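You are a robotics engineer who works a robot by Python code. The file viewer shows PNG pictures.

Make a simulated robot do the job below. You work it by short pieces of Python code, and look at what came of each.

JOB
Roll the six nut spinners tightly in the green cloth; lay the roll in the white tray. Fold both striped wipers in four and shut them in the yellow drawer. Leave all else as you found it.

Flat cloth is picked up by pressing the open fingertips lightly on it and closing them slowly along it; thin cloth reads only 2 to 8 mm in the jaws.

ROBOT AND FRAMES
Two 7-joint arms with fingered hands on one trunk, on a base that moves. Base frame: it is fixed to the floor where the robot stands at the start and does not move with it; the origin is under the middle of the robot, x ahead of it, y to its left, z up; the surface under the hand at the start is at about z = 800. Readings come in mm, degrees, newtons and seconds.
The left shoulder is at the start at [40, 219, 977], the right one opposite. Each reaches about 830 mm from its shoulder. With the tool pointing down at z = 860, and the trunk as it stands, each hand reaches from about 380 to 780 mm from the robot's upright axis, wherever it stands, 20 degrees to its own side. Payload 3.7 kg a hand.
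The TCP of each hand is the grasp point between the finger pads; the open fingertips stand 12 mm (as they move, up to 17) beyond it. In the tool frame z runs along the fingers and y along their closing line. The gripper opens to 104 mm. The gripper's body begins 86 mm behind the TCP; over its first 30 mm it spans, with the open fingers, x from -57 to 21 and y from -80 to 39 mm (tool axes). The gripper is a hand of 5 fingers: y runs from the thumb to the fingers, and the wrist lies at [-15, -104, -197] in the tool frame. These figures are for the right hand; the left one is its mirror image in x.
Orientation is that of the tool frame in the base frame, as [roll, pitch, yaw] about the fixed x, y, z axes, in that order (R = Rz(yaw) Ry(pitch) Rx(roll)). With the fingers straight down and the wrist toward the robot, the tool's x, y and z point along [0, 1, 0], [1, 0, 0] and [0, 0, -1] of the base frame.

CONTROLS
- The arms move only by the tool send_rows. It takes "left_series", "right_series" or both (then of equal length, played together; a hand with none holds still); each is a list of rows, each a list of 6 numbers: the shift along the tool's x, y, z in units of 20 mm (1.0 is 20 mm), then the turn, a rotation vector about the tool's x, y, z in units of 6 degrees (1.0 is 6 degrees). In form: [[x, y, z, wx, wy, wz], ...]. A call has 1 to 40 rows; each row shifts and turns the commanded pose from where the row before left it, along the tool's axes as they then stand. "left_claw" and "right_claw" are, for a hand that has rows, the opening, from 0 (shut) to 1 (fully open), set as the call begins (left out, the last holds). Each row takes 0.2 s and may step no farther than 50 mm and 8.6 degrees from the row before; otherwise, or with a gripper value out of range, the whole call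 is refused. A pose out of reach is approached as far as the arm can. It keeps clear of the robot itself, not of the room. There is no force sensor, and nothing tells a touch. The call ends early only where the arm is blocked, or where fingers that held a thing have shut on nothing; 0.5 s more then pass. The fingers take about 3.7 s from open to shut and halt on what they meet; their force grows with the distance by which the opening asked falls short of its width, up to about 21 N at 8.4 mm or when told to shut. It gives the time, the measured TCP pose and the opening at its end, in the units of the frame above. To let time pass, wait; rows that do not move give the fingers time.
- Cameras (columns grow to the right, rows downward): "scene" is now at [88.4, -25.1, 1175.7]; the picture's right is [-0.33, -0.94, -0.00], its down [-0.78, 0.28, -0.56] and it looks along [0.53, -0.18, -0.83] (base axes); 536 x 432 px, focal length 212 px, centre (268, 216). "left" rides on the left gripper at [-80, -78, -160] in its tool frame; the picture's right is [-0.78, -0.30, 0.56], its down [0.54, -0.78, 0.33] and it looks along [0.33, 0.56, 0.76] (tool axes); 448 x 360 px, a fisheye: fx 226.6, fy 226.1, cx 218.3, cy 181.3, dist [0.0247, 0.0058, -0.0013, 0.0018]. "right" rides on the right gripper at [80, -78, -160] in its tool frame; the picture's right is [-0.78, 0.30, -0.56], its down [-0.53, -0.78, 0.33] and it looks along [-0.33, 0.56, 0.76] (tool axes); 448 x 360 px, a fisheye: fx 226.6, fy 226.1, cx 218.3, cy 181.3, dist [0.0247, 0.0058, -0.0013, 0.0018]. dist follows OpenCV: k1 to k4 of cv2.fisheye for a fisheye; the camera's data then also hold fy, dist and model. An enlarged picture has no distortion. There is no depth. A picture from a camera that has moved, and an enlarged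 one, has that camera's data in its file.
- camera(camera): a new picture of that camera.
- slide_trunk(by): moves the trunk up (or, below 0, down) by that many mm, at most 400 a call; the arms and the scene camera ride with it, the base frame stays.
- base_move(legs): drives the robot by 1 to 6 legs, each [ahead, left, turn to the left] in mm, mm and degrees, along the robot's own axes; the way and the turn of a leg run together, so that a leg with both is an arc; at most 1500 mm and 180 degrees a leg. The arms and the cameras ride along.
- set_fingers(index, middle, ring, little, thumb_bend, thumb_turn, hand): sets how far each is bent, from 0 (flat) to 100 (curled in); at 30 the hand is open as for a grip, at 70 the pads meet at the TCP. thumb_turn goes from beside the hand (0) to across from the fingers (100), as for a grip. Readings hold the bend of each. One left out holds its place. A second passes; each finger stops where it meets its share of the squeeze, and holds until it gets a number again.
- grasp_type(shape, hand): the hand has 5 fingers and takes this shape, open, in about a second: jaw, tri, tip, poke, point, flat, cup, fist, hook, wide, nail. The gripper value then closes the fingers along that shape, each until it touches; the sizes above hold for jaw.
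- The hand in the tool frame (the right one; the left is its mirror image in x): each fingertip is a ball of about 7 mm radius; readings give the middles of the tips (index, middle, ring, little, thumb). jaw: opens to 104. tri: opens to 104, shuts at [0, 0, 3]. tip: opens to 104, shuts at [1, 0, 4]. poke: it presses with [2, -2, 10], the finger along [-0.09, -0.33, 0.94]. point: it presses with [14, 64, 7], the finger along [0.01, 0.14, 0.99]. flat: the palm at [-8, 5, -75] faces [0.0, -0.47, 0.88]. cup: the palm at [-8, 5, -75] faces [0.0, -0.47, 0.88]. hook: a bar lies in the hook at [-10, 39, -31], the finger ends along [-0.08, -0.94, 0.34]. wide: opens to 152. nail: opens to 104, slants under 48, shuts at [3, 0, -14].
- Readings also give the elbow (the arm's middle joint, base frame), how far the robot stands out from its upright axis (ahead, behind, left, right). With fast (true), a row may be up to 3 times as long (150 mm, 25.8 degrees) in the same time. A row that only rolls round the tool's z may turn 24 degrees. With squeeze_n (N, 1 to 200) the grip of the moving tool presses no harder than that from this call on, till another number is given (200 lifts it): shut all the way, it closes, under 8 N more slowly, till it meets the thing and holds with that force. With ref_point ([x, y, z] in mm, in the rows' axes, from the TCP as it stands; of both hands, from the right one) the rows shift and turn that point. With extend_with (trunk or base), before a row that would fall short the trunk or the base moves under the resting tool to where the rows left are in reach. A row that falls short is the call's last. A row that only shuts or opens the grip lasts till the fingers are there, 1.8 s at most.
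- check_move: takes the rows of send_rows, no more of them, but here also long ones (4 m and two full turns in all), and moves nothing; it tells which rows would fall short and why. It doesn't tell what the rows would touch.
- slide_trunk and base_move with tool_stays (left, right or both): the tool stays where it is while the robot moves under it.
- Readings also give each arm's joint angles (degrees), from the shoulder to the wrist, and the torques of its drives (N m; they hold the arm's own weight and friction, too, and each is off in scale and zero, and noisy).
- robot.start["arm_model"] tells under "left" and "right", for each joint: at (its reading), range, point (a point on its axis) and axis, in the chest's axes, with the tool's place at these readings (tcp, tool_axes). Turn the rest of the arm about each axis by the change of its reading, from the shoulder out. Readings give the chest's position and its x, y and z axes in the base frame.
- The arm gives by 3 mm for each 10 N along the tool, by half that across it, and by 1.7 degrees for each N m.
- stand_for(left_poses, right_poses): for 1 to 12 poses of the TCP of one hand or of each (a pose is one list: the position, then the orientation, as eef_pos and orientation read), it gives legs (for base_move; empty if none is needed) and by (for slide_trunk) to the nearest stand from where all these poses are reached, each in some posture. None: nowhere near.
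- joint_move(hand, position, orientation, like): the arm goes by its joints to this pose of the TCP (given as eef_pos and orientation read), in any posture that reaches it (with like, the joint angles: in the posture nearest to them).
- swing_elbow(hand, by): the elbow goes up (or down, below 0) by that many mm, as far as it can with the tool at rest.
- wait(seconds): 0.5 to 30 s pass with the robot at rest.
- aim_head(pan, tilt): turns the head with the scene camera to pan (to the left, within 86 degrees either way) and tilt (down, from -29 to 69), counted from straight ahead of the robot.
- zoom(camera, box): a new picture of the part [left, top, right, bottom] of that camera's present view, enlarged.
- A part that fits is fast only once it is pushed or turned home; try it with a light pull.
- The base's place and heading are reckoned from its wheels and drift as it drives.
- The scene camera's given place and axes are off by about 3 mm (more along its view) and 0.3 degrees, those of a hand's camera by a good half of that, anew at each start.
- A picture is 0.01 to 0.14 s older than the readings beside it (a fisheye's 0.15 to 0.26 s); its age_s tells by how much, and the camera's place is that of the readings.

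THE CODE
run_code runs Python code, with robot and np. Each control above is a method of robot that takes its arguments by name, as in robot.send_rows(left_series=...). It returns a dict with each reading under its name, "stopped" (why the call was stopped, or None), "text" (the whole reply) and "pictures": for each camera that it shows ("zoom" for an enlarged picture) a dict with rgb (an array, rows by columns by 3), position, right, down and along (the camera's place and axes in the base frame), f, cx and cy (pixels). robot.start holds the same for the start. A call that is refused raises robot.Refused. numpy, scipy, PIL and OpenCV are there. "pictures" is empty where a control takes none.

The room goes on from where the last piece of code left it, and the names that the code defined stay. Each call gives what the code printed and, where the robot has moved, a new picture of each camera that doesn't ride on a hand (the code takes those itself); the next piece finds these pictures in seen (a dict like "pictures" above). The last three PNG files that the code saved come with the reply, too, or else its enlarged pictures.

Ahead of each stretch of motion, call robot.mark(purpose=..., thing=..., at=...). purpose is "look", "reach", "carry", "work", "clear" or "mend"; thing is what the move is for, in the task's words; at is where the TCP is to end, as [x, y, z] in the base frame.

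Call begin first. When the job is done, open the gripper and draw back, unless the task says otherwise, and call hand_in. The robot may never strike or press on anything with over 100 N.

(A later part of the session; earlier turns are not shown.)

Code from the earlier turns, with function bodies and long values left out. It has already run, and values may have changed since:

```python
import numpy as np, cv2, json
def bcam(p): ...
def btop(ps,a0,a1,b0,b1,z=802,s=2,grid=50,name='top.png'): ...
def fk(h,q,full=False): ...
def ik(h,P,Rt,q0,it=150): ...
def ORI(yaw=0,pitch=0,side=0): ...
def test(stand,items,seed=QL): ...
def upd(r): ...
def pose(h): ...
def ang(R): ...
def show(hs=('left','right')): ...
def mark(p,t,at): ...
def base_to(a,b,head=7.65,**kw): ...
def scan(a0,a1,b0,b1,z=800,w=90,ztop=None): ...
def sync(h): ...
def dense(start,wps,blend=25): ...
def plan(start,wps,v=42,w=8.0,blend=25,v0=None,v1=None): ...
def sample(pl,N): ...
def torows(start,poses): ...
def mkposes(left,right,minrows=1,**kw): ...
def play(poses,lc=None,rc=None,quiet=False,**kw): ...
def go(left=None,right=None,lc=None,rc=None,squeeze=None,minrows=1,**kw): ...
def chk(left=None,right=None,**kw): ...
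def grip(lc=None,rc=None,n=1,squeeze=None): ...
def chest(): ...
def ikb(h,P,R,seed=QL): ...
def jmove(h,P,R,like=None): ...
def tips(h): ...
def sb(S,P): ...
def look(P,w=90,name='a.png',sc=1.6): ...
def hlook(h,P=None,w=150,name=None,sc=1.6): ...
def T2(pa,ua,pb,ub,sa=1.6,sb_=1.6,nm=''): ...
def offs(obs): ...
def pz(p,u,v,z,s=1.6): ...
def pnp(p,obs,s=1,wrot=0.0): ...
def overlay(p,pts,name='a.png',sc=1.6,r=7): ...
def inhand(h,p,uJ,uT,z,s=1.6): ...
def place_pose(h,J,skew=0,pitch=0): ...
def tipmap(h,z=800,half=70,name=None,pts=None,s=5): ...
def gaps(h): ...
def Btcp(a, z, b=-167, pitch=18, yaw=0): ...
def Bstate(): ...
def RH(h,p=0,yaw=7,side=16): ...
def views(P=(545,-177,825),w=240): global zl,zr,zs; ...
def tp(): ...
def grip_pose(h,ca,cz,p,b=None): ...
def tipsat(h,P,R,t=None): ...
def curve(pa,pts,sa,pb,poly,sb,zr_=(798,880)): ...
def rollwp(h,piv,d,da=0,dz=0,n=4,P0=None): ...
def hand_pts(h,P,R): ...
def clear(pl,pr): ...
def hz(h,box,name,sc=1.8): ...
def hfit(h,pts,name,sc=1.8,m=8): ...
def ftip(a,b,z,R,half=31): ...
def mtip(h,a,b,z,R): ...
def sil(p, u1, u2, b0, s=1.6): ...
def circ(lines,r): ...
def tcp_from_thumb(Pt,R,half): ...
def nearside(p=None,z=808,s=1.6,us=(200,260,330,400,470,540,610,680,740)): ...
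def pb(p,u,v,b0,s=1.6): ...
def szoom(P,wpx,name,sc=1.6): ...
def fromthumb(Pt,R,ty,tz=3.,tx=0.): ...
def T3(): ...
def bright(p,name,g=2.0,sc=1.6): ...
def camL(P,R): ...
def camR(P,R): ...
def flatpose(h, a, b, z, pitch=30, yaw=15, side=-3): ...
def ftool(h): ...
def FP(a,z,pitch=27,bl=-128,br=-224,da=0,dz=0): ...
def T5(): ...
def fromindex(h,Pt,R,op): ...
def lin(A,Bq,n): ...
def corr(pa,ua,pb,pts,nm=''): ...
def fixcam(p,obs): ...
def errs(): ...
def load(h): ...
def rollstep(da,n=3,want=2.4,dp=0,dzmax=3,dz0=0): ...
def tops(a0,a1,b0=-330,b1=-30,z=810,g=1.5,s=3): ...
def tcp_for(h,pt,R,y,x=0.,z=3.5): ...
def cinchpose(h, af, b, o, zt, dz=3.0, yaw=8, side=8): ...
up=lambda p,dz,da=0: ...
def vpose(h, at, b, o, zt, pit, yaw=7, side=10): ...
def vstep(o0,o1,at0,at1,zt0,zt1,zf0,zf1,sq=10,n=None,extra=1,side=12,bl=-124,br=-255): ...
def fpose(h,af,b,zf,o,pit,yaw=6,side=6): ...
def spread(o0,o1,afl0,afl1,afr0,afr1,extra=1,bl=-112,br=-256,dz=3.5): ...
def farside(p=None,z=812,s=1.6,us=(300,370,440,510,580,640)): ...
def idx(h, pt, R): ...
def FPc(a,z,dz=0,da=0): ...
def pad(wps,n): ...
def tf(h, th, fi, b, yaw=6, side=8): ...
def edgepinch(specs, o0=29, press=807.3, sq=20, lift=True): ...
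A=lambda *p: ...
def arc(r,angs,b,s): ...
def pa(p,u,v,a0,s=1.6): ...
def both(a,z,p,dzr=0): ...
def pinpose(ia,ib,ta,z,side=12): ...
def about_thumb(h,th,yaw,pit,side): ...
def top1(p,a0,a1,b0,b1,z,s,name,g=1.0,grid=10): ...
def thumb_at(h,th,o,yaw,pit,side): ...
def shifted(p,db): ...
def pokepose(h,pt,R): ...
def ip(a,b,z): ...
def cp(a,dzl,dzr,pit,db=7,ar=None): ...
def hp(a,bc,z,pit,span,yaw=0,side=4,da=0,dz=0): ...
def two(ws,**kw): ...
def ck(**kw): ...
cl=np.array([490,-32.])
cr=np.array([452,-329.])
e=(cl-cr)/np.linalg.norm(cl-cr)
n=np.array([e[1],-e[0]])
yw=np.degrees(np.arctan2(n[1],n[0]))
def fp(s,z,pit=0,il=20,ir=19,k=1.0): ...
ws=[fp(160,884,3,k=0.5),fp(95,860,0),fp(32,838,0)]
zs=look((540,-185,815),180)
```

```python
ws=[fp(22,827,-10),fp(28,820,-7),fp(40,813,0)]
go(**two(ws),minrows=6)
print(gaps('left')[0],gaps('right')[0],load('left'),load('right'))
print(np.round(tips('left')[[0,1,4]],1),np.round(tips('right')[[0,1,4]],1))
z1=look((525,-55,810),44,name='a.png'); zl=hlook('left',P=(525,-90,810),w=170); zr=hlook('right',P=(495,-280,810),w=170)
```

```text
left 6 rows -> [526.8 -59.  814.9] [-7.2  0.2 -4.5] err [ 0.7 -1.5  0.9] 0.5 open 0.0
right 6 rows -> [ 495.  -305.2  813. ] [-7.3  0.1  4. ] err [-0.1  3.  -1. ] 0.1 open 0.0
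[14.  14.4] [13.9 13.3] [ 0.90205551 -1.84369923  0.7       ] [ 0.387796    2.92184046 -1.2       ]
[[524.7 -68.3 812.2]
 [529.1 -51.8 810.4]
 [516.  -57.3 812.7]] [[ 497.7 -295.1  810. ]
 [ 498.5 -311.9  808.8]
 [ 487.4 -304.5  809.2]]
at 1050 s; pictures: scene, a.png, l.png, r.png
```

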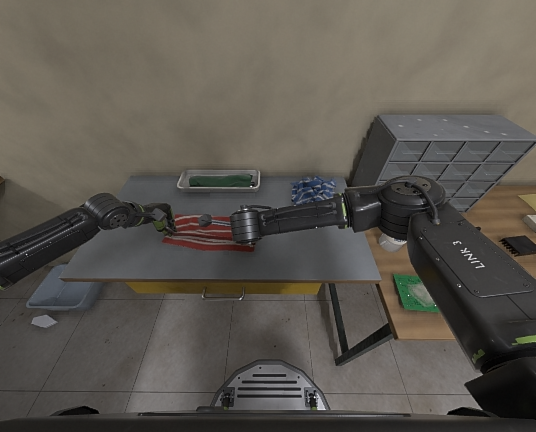

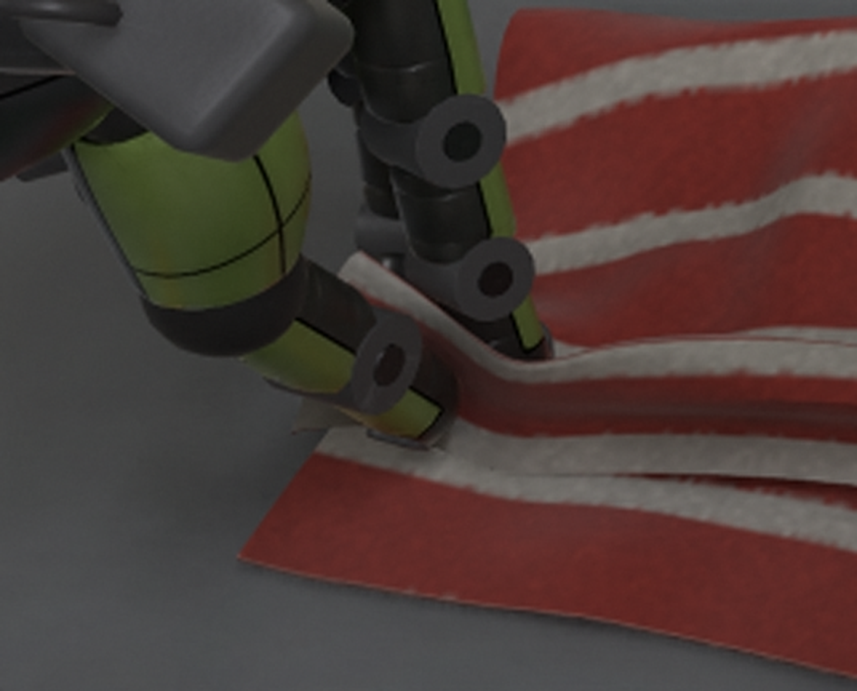

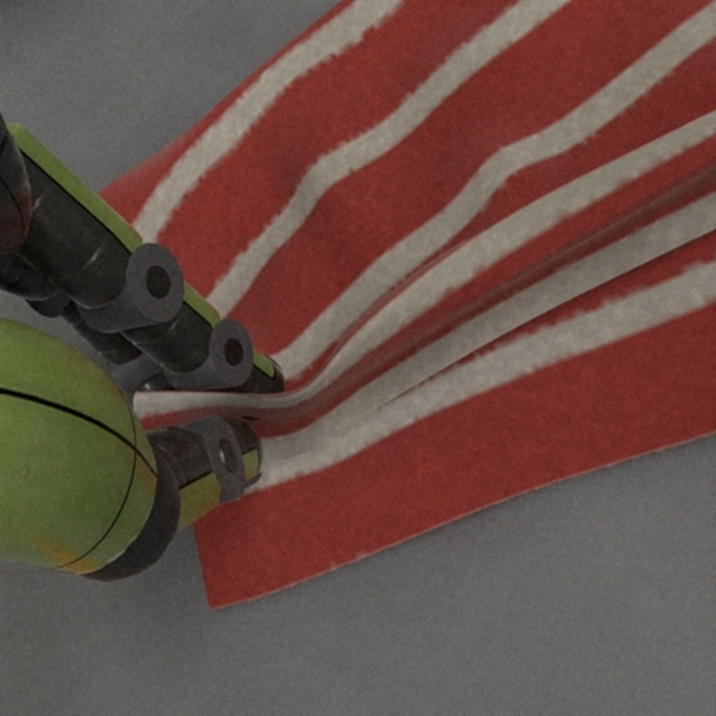

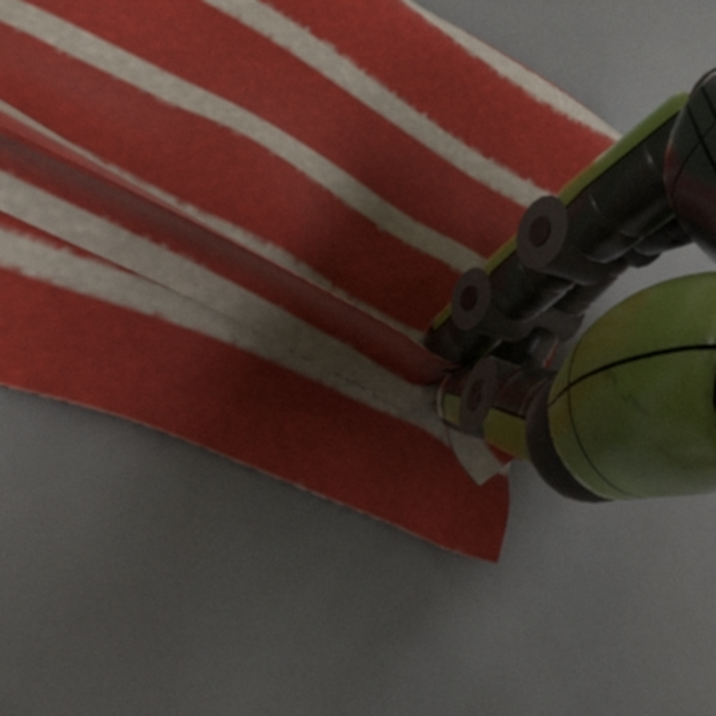

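```python
def fp2(s,zl_,zr_,pl_=0,pr_=0):
    return fp(s,zl_,pl_)[0],fp(s,zr_,pr_)[1]
go(**two([fp2(40,811.5,811,4,1)]),minrows=1)
go(**two([fp2(40,811.5,811,4,1),fp2(25,811.5,811,3,1)]),lc=28,rc=28,minrows=6)
print(gaps('left')[0],gaps('right')[0],load('left'),load('right'))
print(np.round(tips('left')[[0,1,4]],1),np.round(tips('right')[[0,1,4]],1))
z1=look((525,-55,810),44,name='a.png'); zl=hlook('left',P=(525,-90,810),w=170); zr=hlook('right',P=(495,-280,810),w=170)
```

```text
left 1 rows -> [526.8 -59.3 814.6] [-7.2  4.  -4.3] err [ 0.7 -1.8  2.1] 0.3 open 0.0
right 1 rows -> [ 494.6 -305.3  812.8] [-7.   0.9  4. ] err [-0.5  3.   0.8] 0.3 open 0.0
left 6 rows -> [512.3 -54.9 811.4] [-7.1  3.3 -4.2] err [ 1.   0.6 -1.1] 0.4 open 22.6
right 6 rows -> [ 480.7 -305.1  810.4] [-7.2  0.8  3.7] err [ 0.5  1.2 -1.6] 0.4 open 19.9
[26.1 27.1] [21.3 19.5] [ 1.19382466  0.33075691 -1.3       ] [ 0.95327173  1.12451052 -1.8       ]
[[525.7 -65.3 809.4]
 [528.2 -47.8 809.9]
 [502.  -54.6 811.4]] [[ 497.  -299.1  808.8]
 [ 491.7 -315.1  809.1]
 [ 476.2 -303.4  811.3]]
at 1052 s; pictures: scene, a.png, l.png, r.png
```

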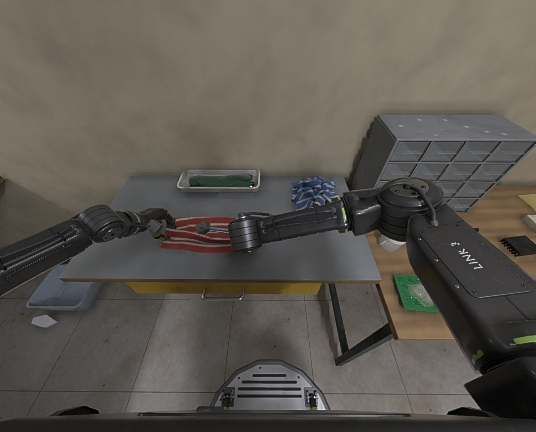

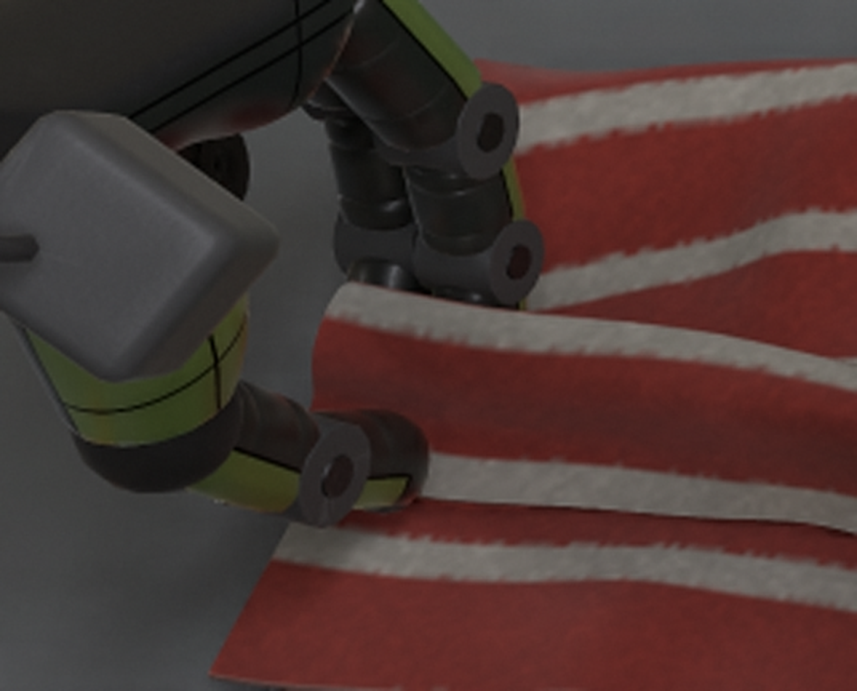

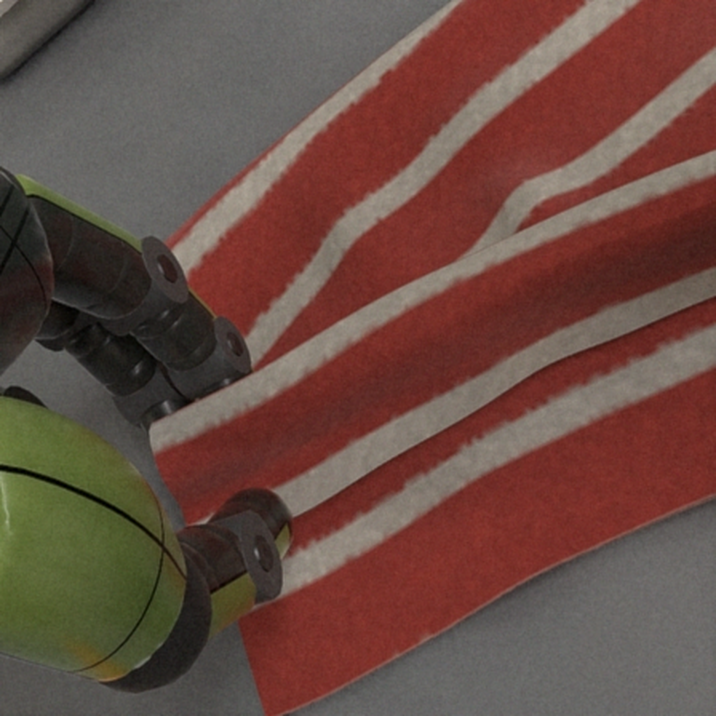

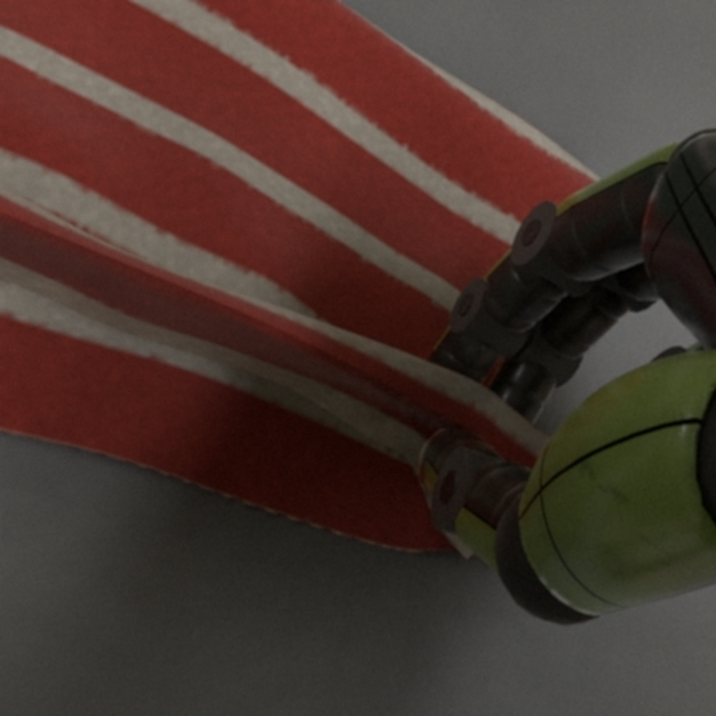

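```python
mark('clear','red striped wiper',fp(25,835)[1][0])
go(**two([fp2(25,818,818,3,1)]),lc=40,rc=40,minrows=3)
go(**two([fp2(25,840,840,3,1)]),minrows=2)
print(gaps('left')[0],gaps('right')[0],load('left'),load('right'))
zl=hlook('left',P=(525,-110,810),w=220); zr=hlook('right',P=(495,-260,810),w=220)
top1(zl,420,640,-260,-10,803,3,'t1.png',g=1.2,grid=20); top1(shifted(zr,-9),420,640,-360,-110,803,3,'t2.png',g=1.3,grid=20)
zs=look((540,-185,815),180)
```

```text
left 3 rows -> [512.3 -55.  818.1] [-7.1  3.3 -4.2] err [ 1.1  0.5 -0.9] 0.4 open 41.0
right 3 rows -> [ 480.3 -305.6  817. ] [-7.2  0.9  3.7] err [ 0.1  0.8 -2. ] 0.3 open 39.4
left 2 rows -> [512.1 -55.  839.7] [-7.1  3.3 -4.2] err [ 0.9  0.5 -1.3] 0.4 open 41.3
right 2 rows -> [ 480.3 -304.7  839.5] [-7.2  0.9  3.7] err [ 0.1  1.7 -1.5] 0.3 open 39.8
[55.6 55.5] [56.9 56.6] [ 1.08140255  0.24495907 -1.5       ] [ 0.61008036  1.57419896 -1.7       ]
at 1054 s; pictures: scene, t1.png, t2.png, a.png
```

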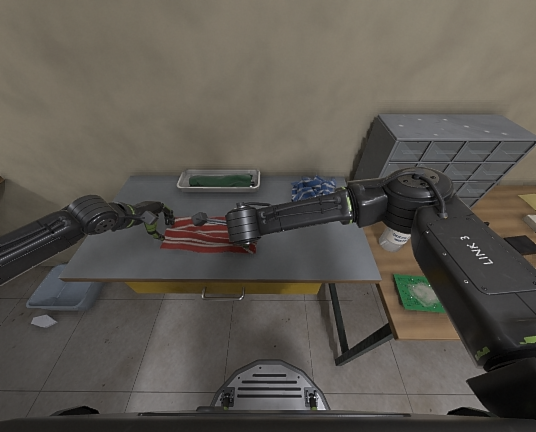

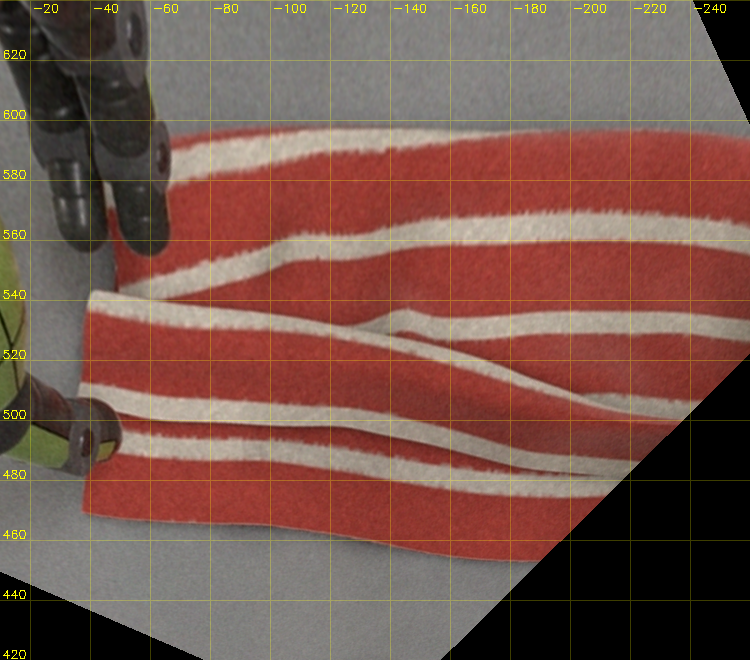

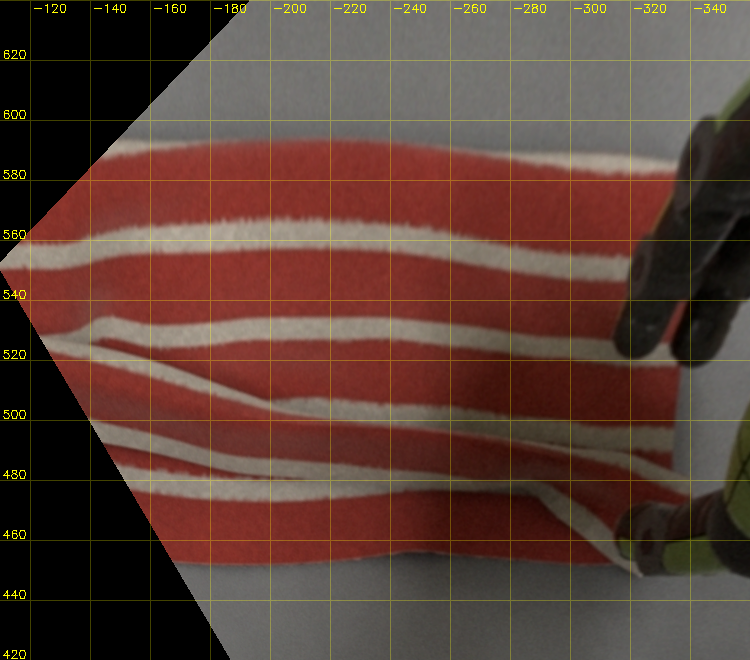

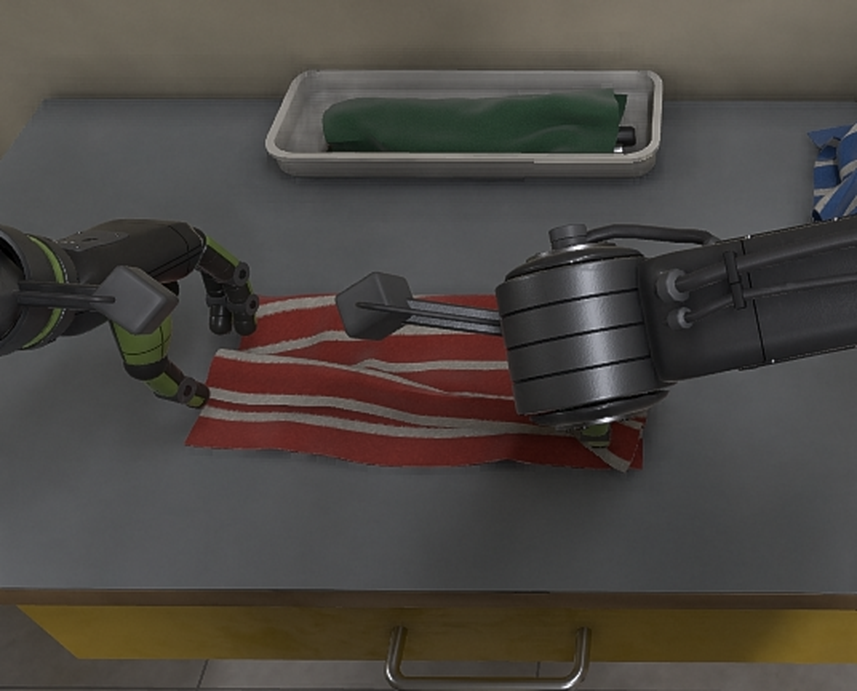

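```python
z1=look((510,-60,810),44,name='a.png'); zl=hlook('left',P=(510,-65,810),w=110); z2=look((475,-310,810),40,name='b.png')
```

```text
at 1054 s; pictures: a.png, l.png, b.png
```

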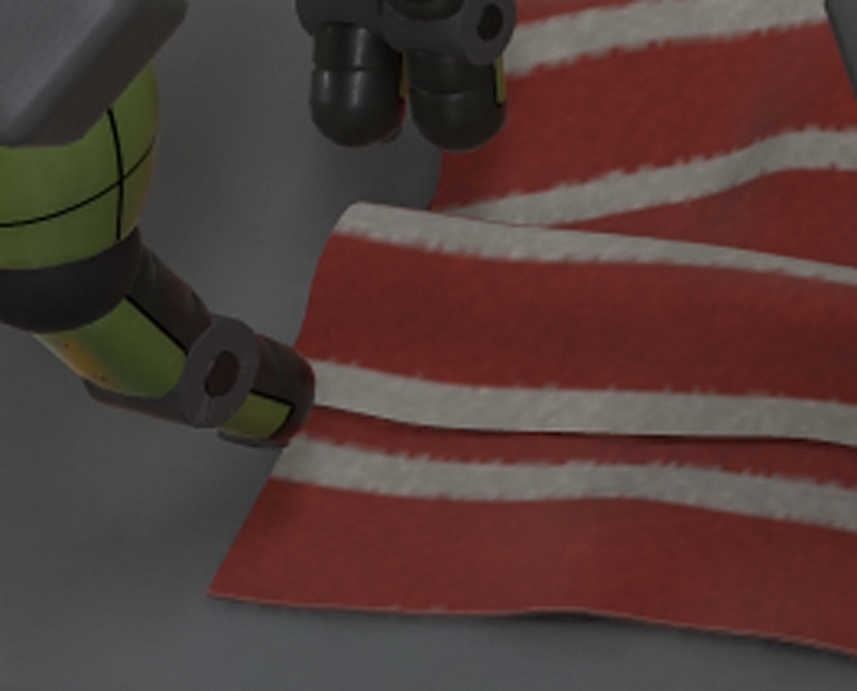

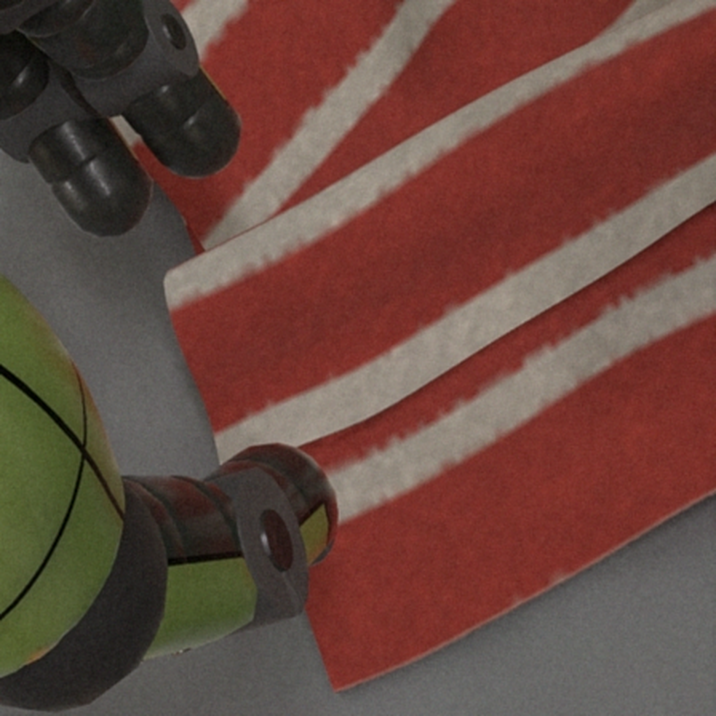

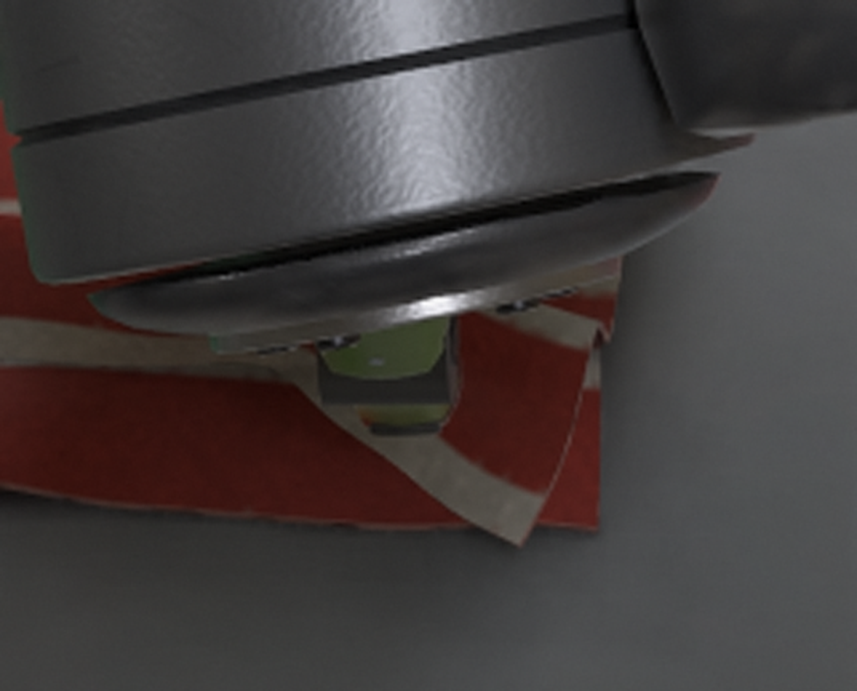

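```python
zr=hlook('right',P=(475,-295,810),w=110); zl2=hlook('left',P=(475,-300,810),w=75,name='l2.png'); zr2=hlook('right',P=(510,-65,810),w=75,name='r2.png')
```

```text
at 1054 s; pictures: r.png, l2.png, r2.png
```

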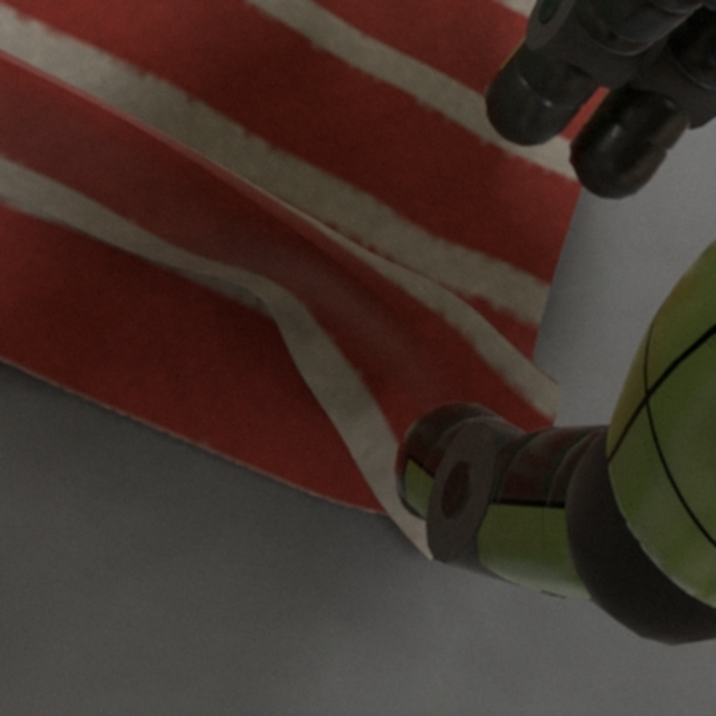

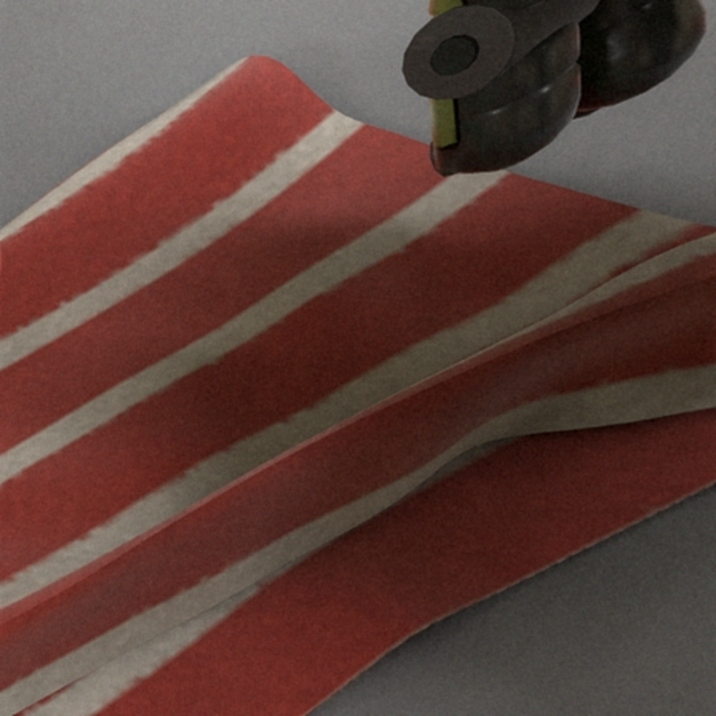

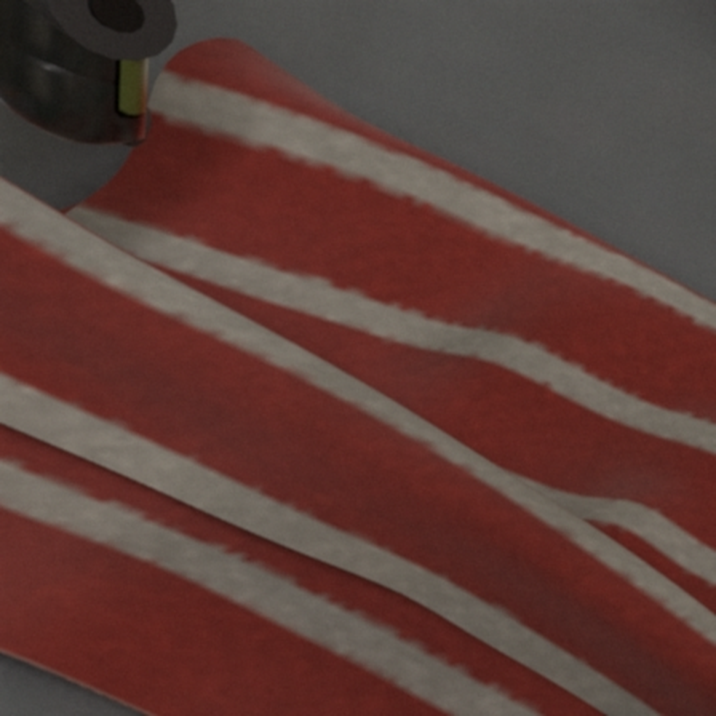

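```python
mark('work','red striped wiper',(505,-52,820))
o=41
def thL(a,b,z,pit=25,yaw=-5,side=-4): return thumb_at('left',(a,b,z),o,yaw,pit,side)
go(left=[thL(507,-52,828),thL(507,-52,809.5)],minrows=5)
print(np.round(tips('left')[[0,1,4]],1),load('left'))
go(left=[thL(490,-51,809.5)],minrows=3)
print(np.round(tips('left')[[0,1,4]],1),load('left'))
z1=look((510,-60,810),44,name='a.png'); zl=hlook('left',P=(500,-110,810),w=220)
top1(zl,420,640,-260,-10,803,3,'t1.png',g=1.2,grid=20)
```

```text
left 5 rows -> [532.9 -54.1 824.2] [-5.3 25.  -3.9] err [1.  0.2 0.6] 0.3 open 41.3
[[557.9 -66.  832. ]
 [559.5 -48.2 832.1]
 [508.9 -52.1 809.6]] [ 1.24108413 -0.14151334  0.39512937]
left 3 rows -> [515.5 -52.2 824.4] [-5.3 25.  -3.9] err [0.6 1.1 0.8] 0.3 open 38.2
[[540.5 -64.  832.2]
 [542.1 -46.3 832.3]
 [491.6 -50.3 811. ]] [0.84359002 0.79167018 0.59512937]
at 1057 s; pictures: scene, a.png, l.png, t1.png
```

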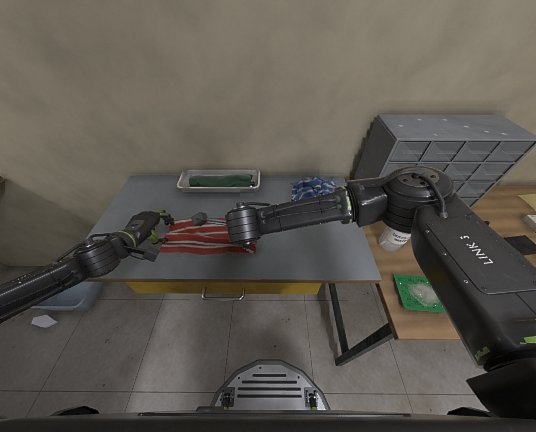

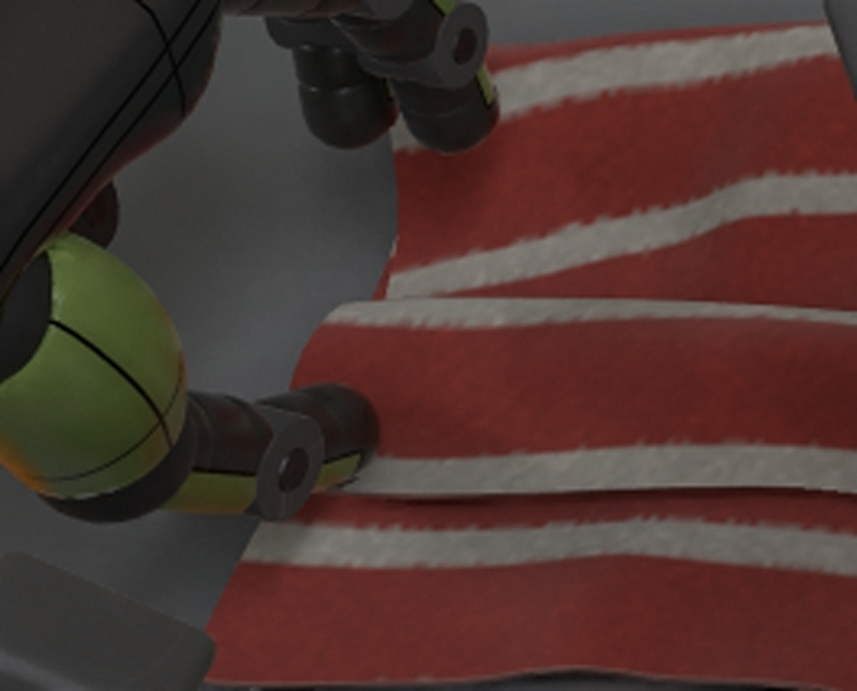

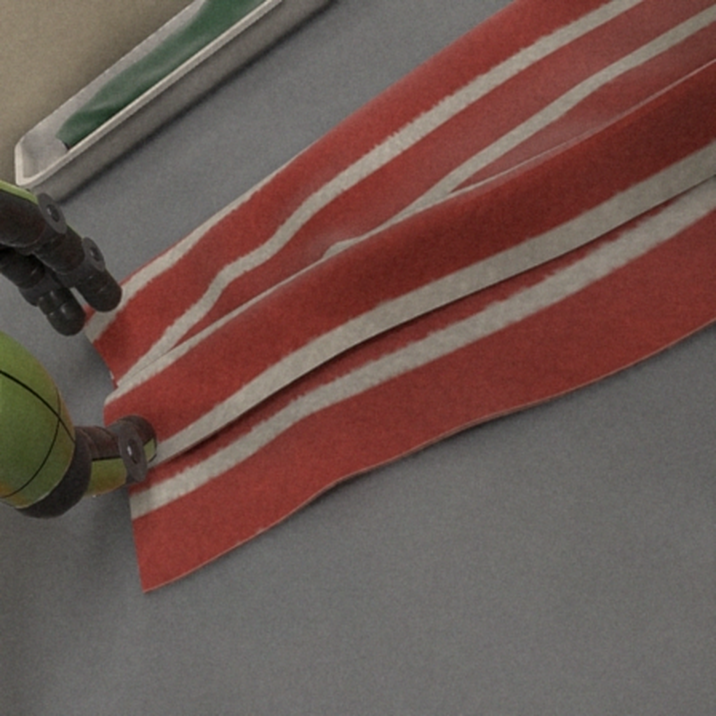

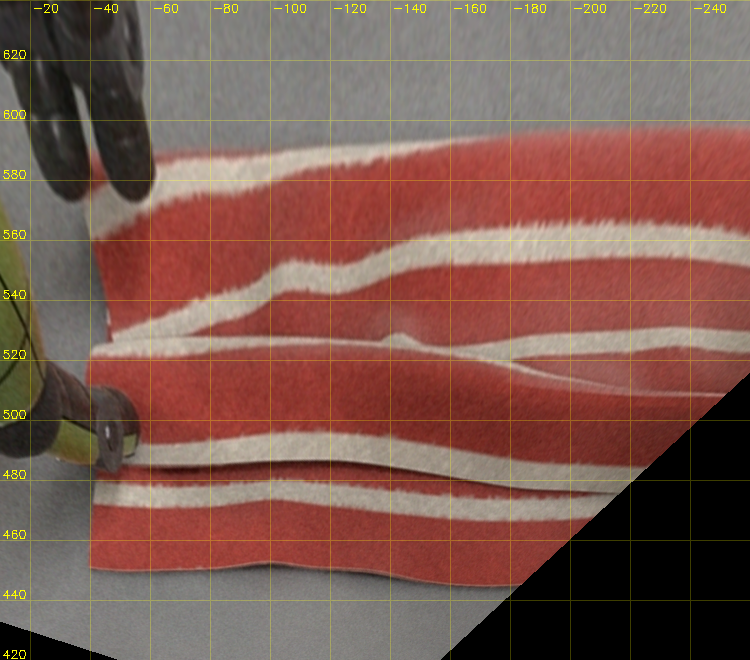

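```python
mark('mend','red striped wiper',(521,-54,817))
p1,o1=tf('left',(492,813),(548,814.5),-54,yaw=3,side=4); print(p1[0],ang(p1[1]),o1)
go(left=[thL(490,-51,816,pit=18),up(p1,2),p1],minrows=4)
print(np.round(tips('left')[[0,1,4]],1),load('left'))
play({'left':[p1]*9},lc=0,squeeze_n=15)
print(gaps('left'))
z1=look((520,-60,810),44,name='a.png'); zl=hlook('left',P=(520,-80,810),w=150)
```

```text
[520.06135462 -54.05523641 816.93834299] [-3.   2.6 -4. ] 40.52008568361887
left 4 rows -> [521.2 -53.4 816.7] [-3.1  2.3 -4.2] err [ 1.2  0.7 -0.2] 0.3 open 41.0
[[547.6 -64.3 814. ]
 [548.6 -46.5 814. ]
 [491.8 -51.4 812.8]] [ 1.37408517  0.39273726 -0.43834299]
left 9 rows -> [520.9 -53.2 817. ] [-3.   2.4 -4.2] err [0.8 0.8 0.1] 0.3 open 0.0
(array([10.2,  9.2]), [[-8.3, 2.2, 4.0], [9.0, -0.9, 3.9], [0.2, -3.4, 3.0]])
at 1061 s; pictures: scene, a.png, l.png
```

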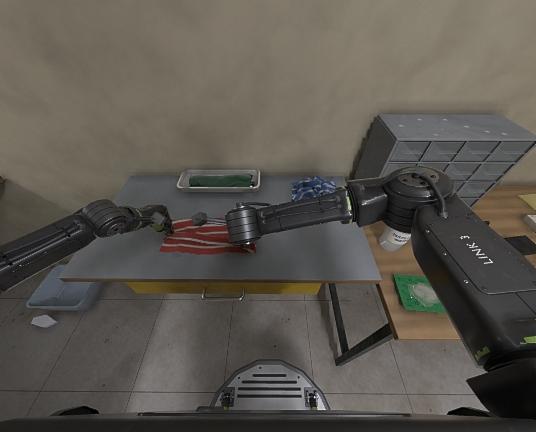

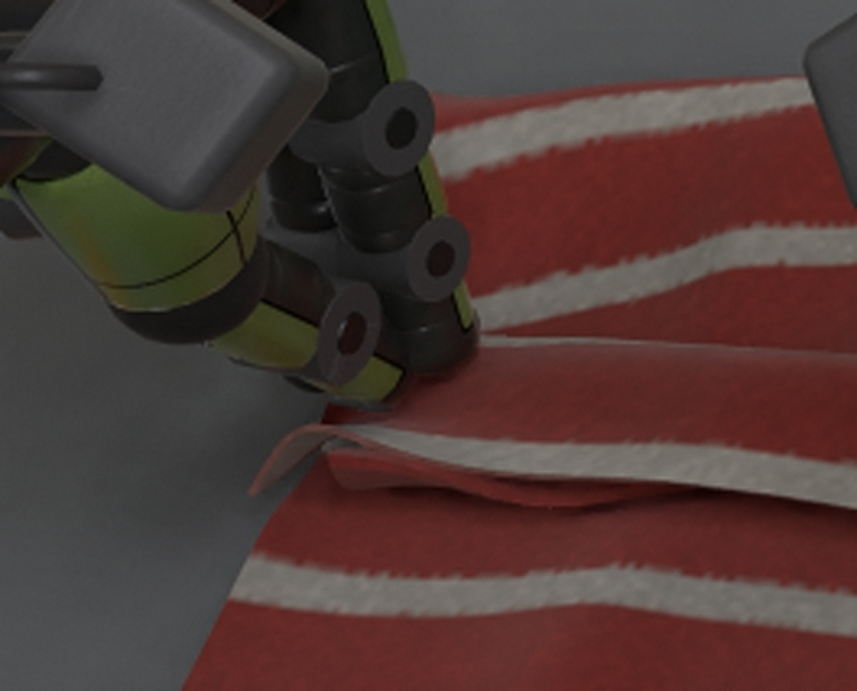

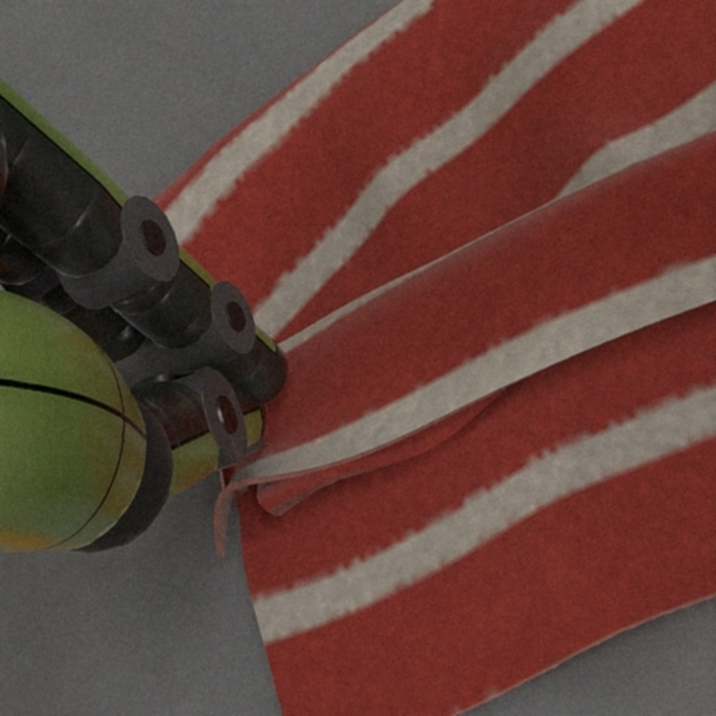

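```python
go(left=[(p1[0]+A(-4,0,24),ORI(-3,12,-4))],lc=30,minrows=4)
print(np.round(tips('left')[[0,1,4]],1))
z1=look((510,-60,810),44,name='a.png'); zl=hlook('left',P=(505,-70,810),w=130); zr2=hlook('right',P=(500,-70,810),w=75,name='r2.png')
```

```text
left 4 rows -> [516.8 -53.  840.6] [-3.1 12.3 -4. ] err [ 0.8  1.1 -0.3] 0.3 open 30.4
[[538.2 -64.2 841.8]
 [539.7 -45.6 840.8]
 [495.4 -51.7 832.5]]
at 1063 s; pictures: scene, a.png, l.png, r2.png
```

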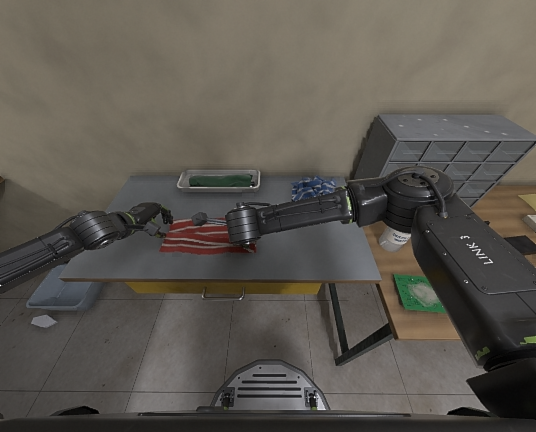

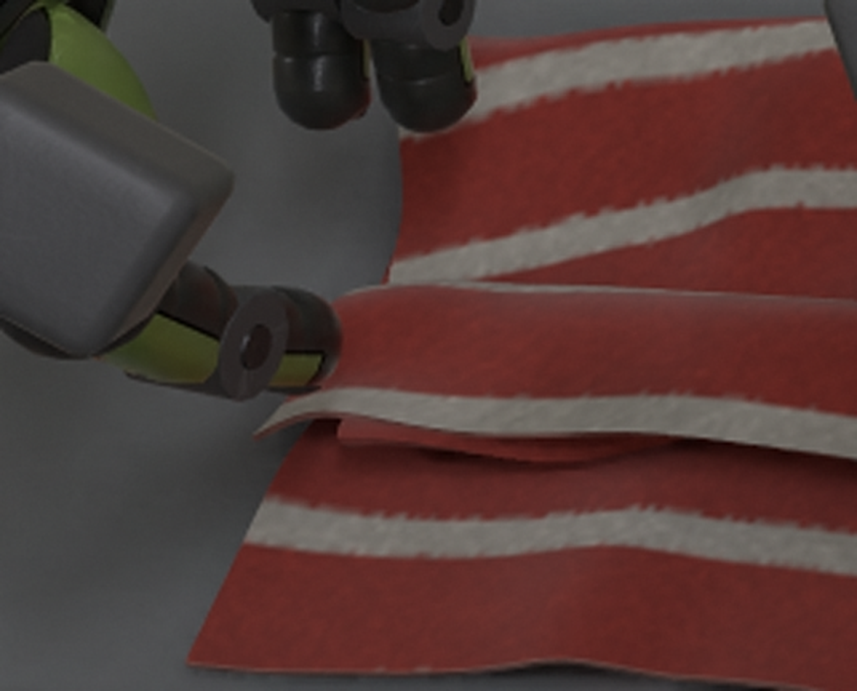

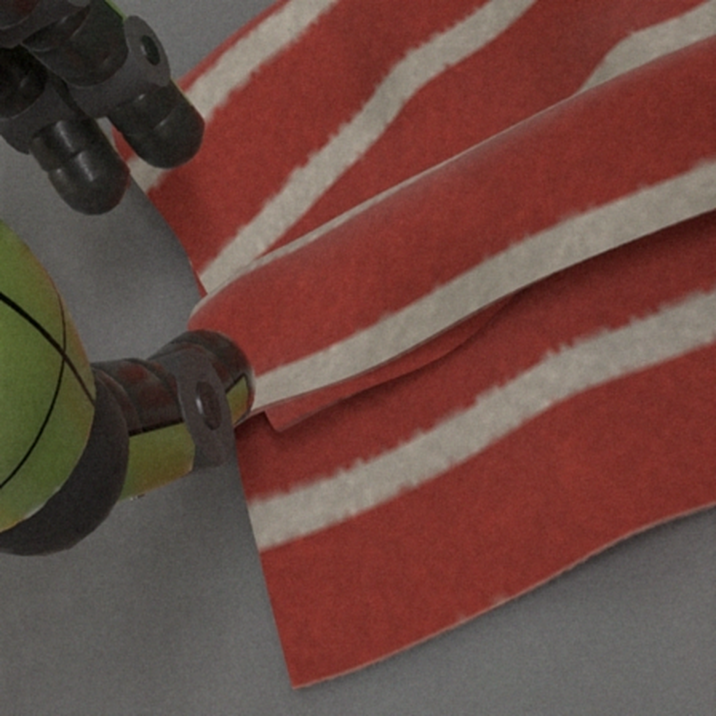

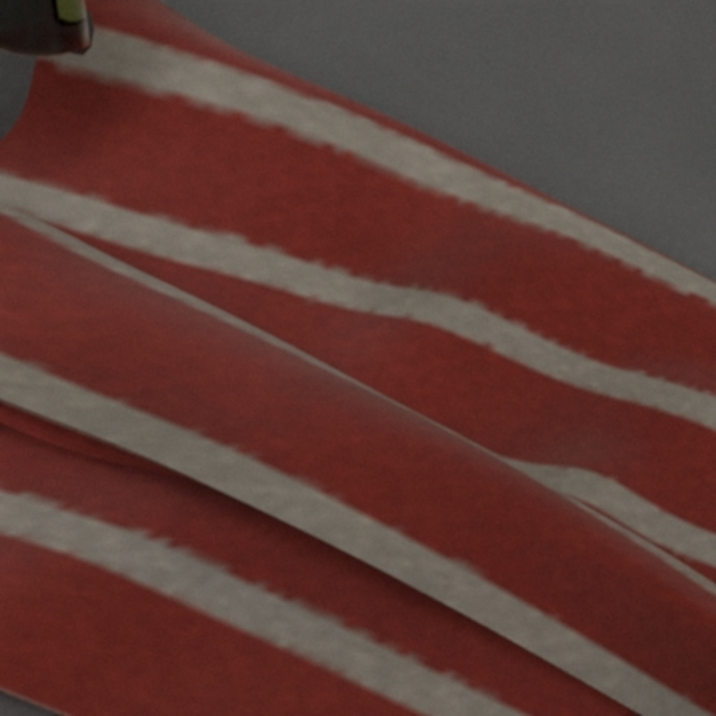

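```python
edgeL=[(245,412),(300,392),(350,374),(400,353),(450,327),(520,288),(600,256),(716,213)]
for u in [(330,412),(370,415),(420,424),(480,433),(560,434)]:
    corr(z1,u,zl,edgeL,'edge')
T2(z1,(338,443),zl,(277,432),nm='Z fold end')
T2(z1,(188,664),zl,(294,688),nm='lower corner')
corr(z1,(390,284),zl,[(190,318),(205,295),(240,272),(300,238),(400,185)],'apex')
z2=look((475,-310,810),40,name='b.png'); zr=hlook('right',P=(475,-295,810),w=110)
```

```text
edge [495.  -51.  816.3] 0.7 [245. 412.]
edge [498.6 -53.4 809.6] 0.0 [267. 404.]
edge [498.3 -60.9 807.7] 0.0 [308. 389.]
edge [497.4 -70.5 806.4] 0.0 [358. 371.]
edge [492.9 -86.8 812.7] 0.0 [435. 335.]
Z fold end [487.1 -56.3 819.4] [1.1 1.1]
lower corner [456.9 -37.1 801.7] [1.4 1.4]
apex [525.  -48.3 809.9] 0.0 [203. 298.]
at 1063 s; pictures: b.png, r.png
```

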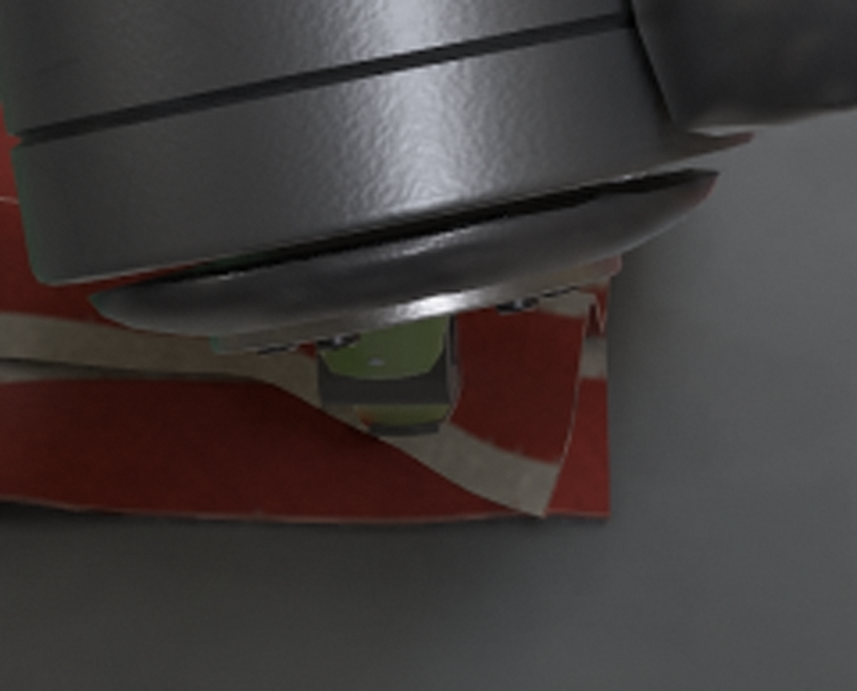

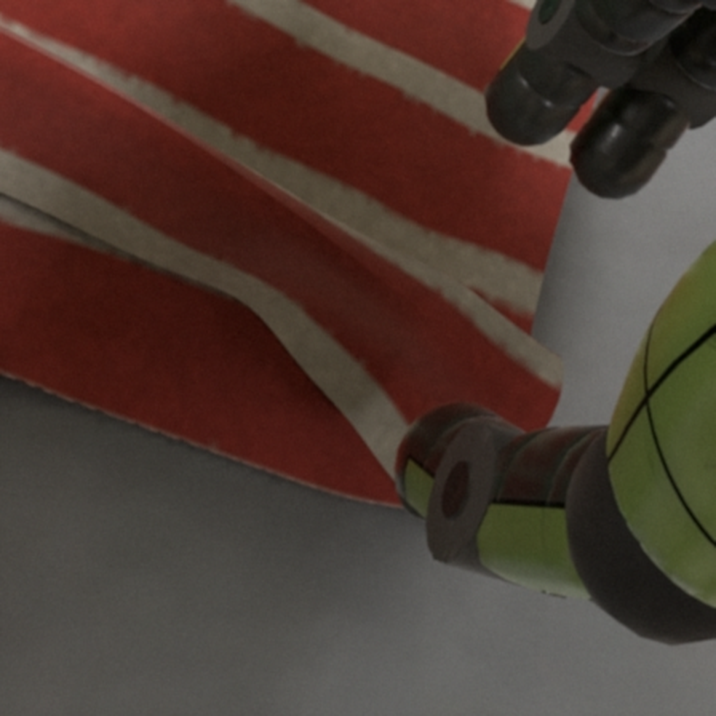

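```python
mark('mend','red striped wiper',(505,-60,812))
def pd_(fa,zt=807.3,zf=810.0,ta=468,b=-60): return tf('left',(ta,zt),(fa,zf),b,yaw=2,side=1)
p0,o0=pd_(541); print(p0[0],ang(p0[1]),o0)
go(left=[up(p0,20),p0],lc=o0,minrows=7)
print(np.round(tips('left')[[0,1,4]],1),load('left'))
seq=[pd_(541+5.5*k)[0] for k in range(1,9)]; o1=pd_(585)[1]; print(o1)
play({'left':seq+[seq[-1]]},lc=o1)
print(np.round(tips('left')[[0,1,4]],1),load('left'))
z1=look((530,-70,810),60,name='a.png'); zl=hlook('left',P=(530,-110,810),w=220)
top1(zl,420,640,-260,-10,803,3,'t1.png',g=1.2,grid=20)
```

```text
[504.53009407 -60.2346924  811.84512399] [-2.   2.9 -1. ] 57.549914442112794
left 7 rows -> [506.2 -59.  812.3] [-2.2  3.1 -1. ] err [1.6 1.2 0.5] 0.3 open 56.2
[[541.2 -69.2 810.1]
 [543.1 -51.6 810.2]
 [469.6 -57.9 807.7]] [1.82000712 0.93015818 0.25487601]
101.53114969955648
left 9 rows -> [528.5 -59.3 811.4] [-2.2  1.9 -1.2] err [ 1.9  1.  -0.4] 0.3 open 97.9
[[585.2 -70.2 810.1]
 [587.1 -52.2 808.9]
 [469.9 -57.3 807.8]] [ 2.11725815  0.65308934 -0.64778357]
at 1066 s; pictures: scene, a.png, l.png, t1.png
```

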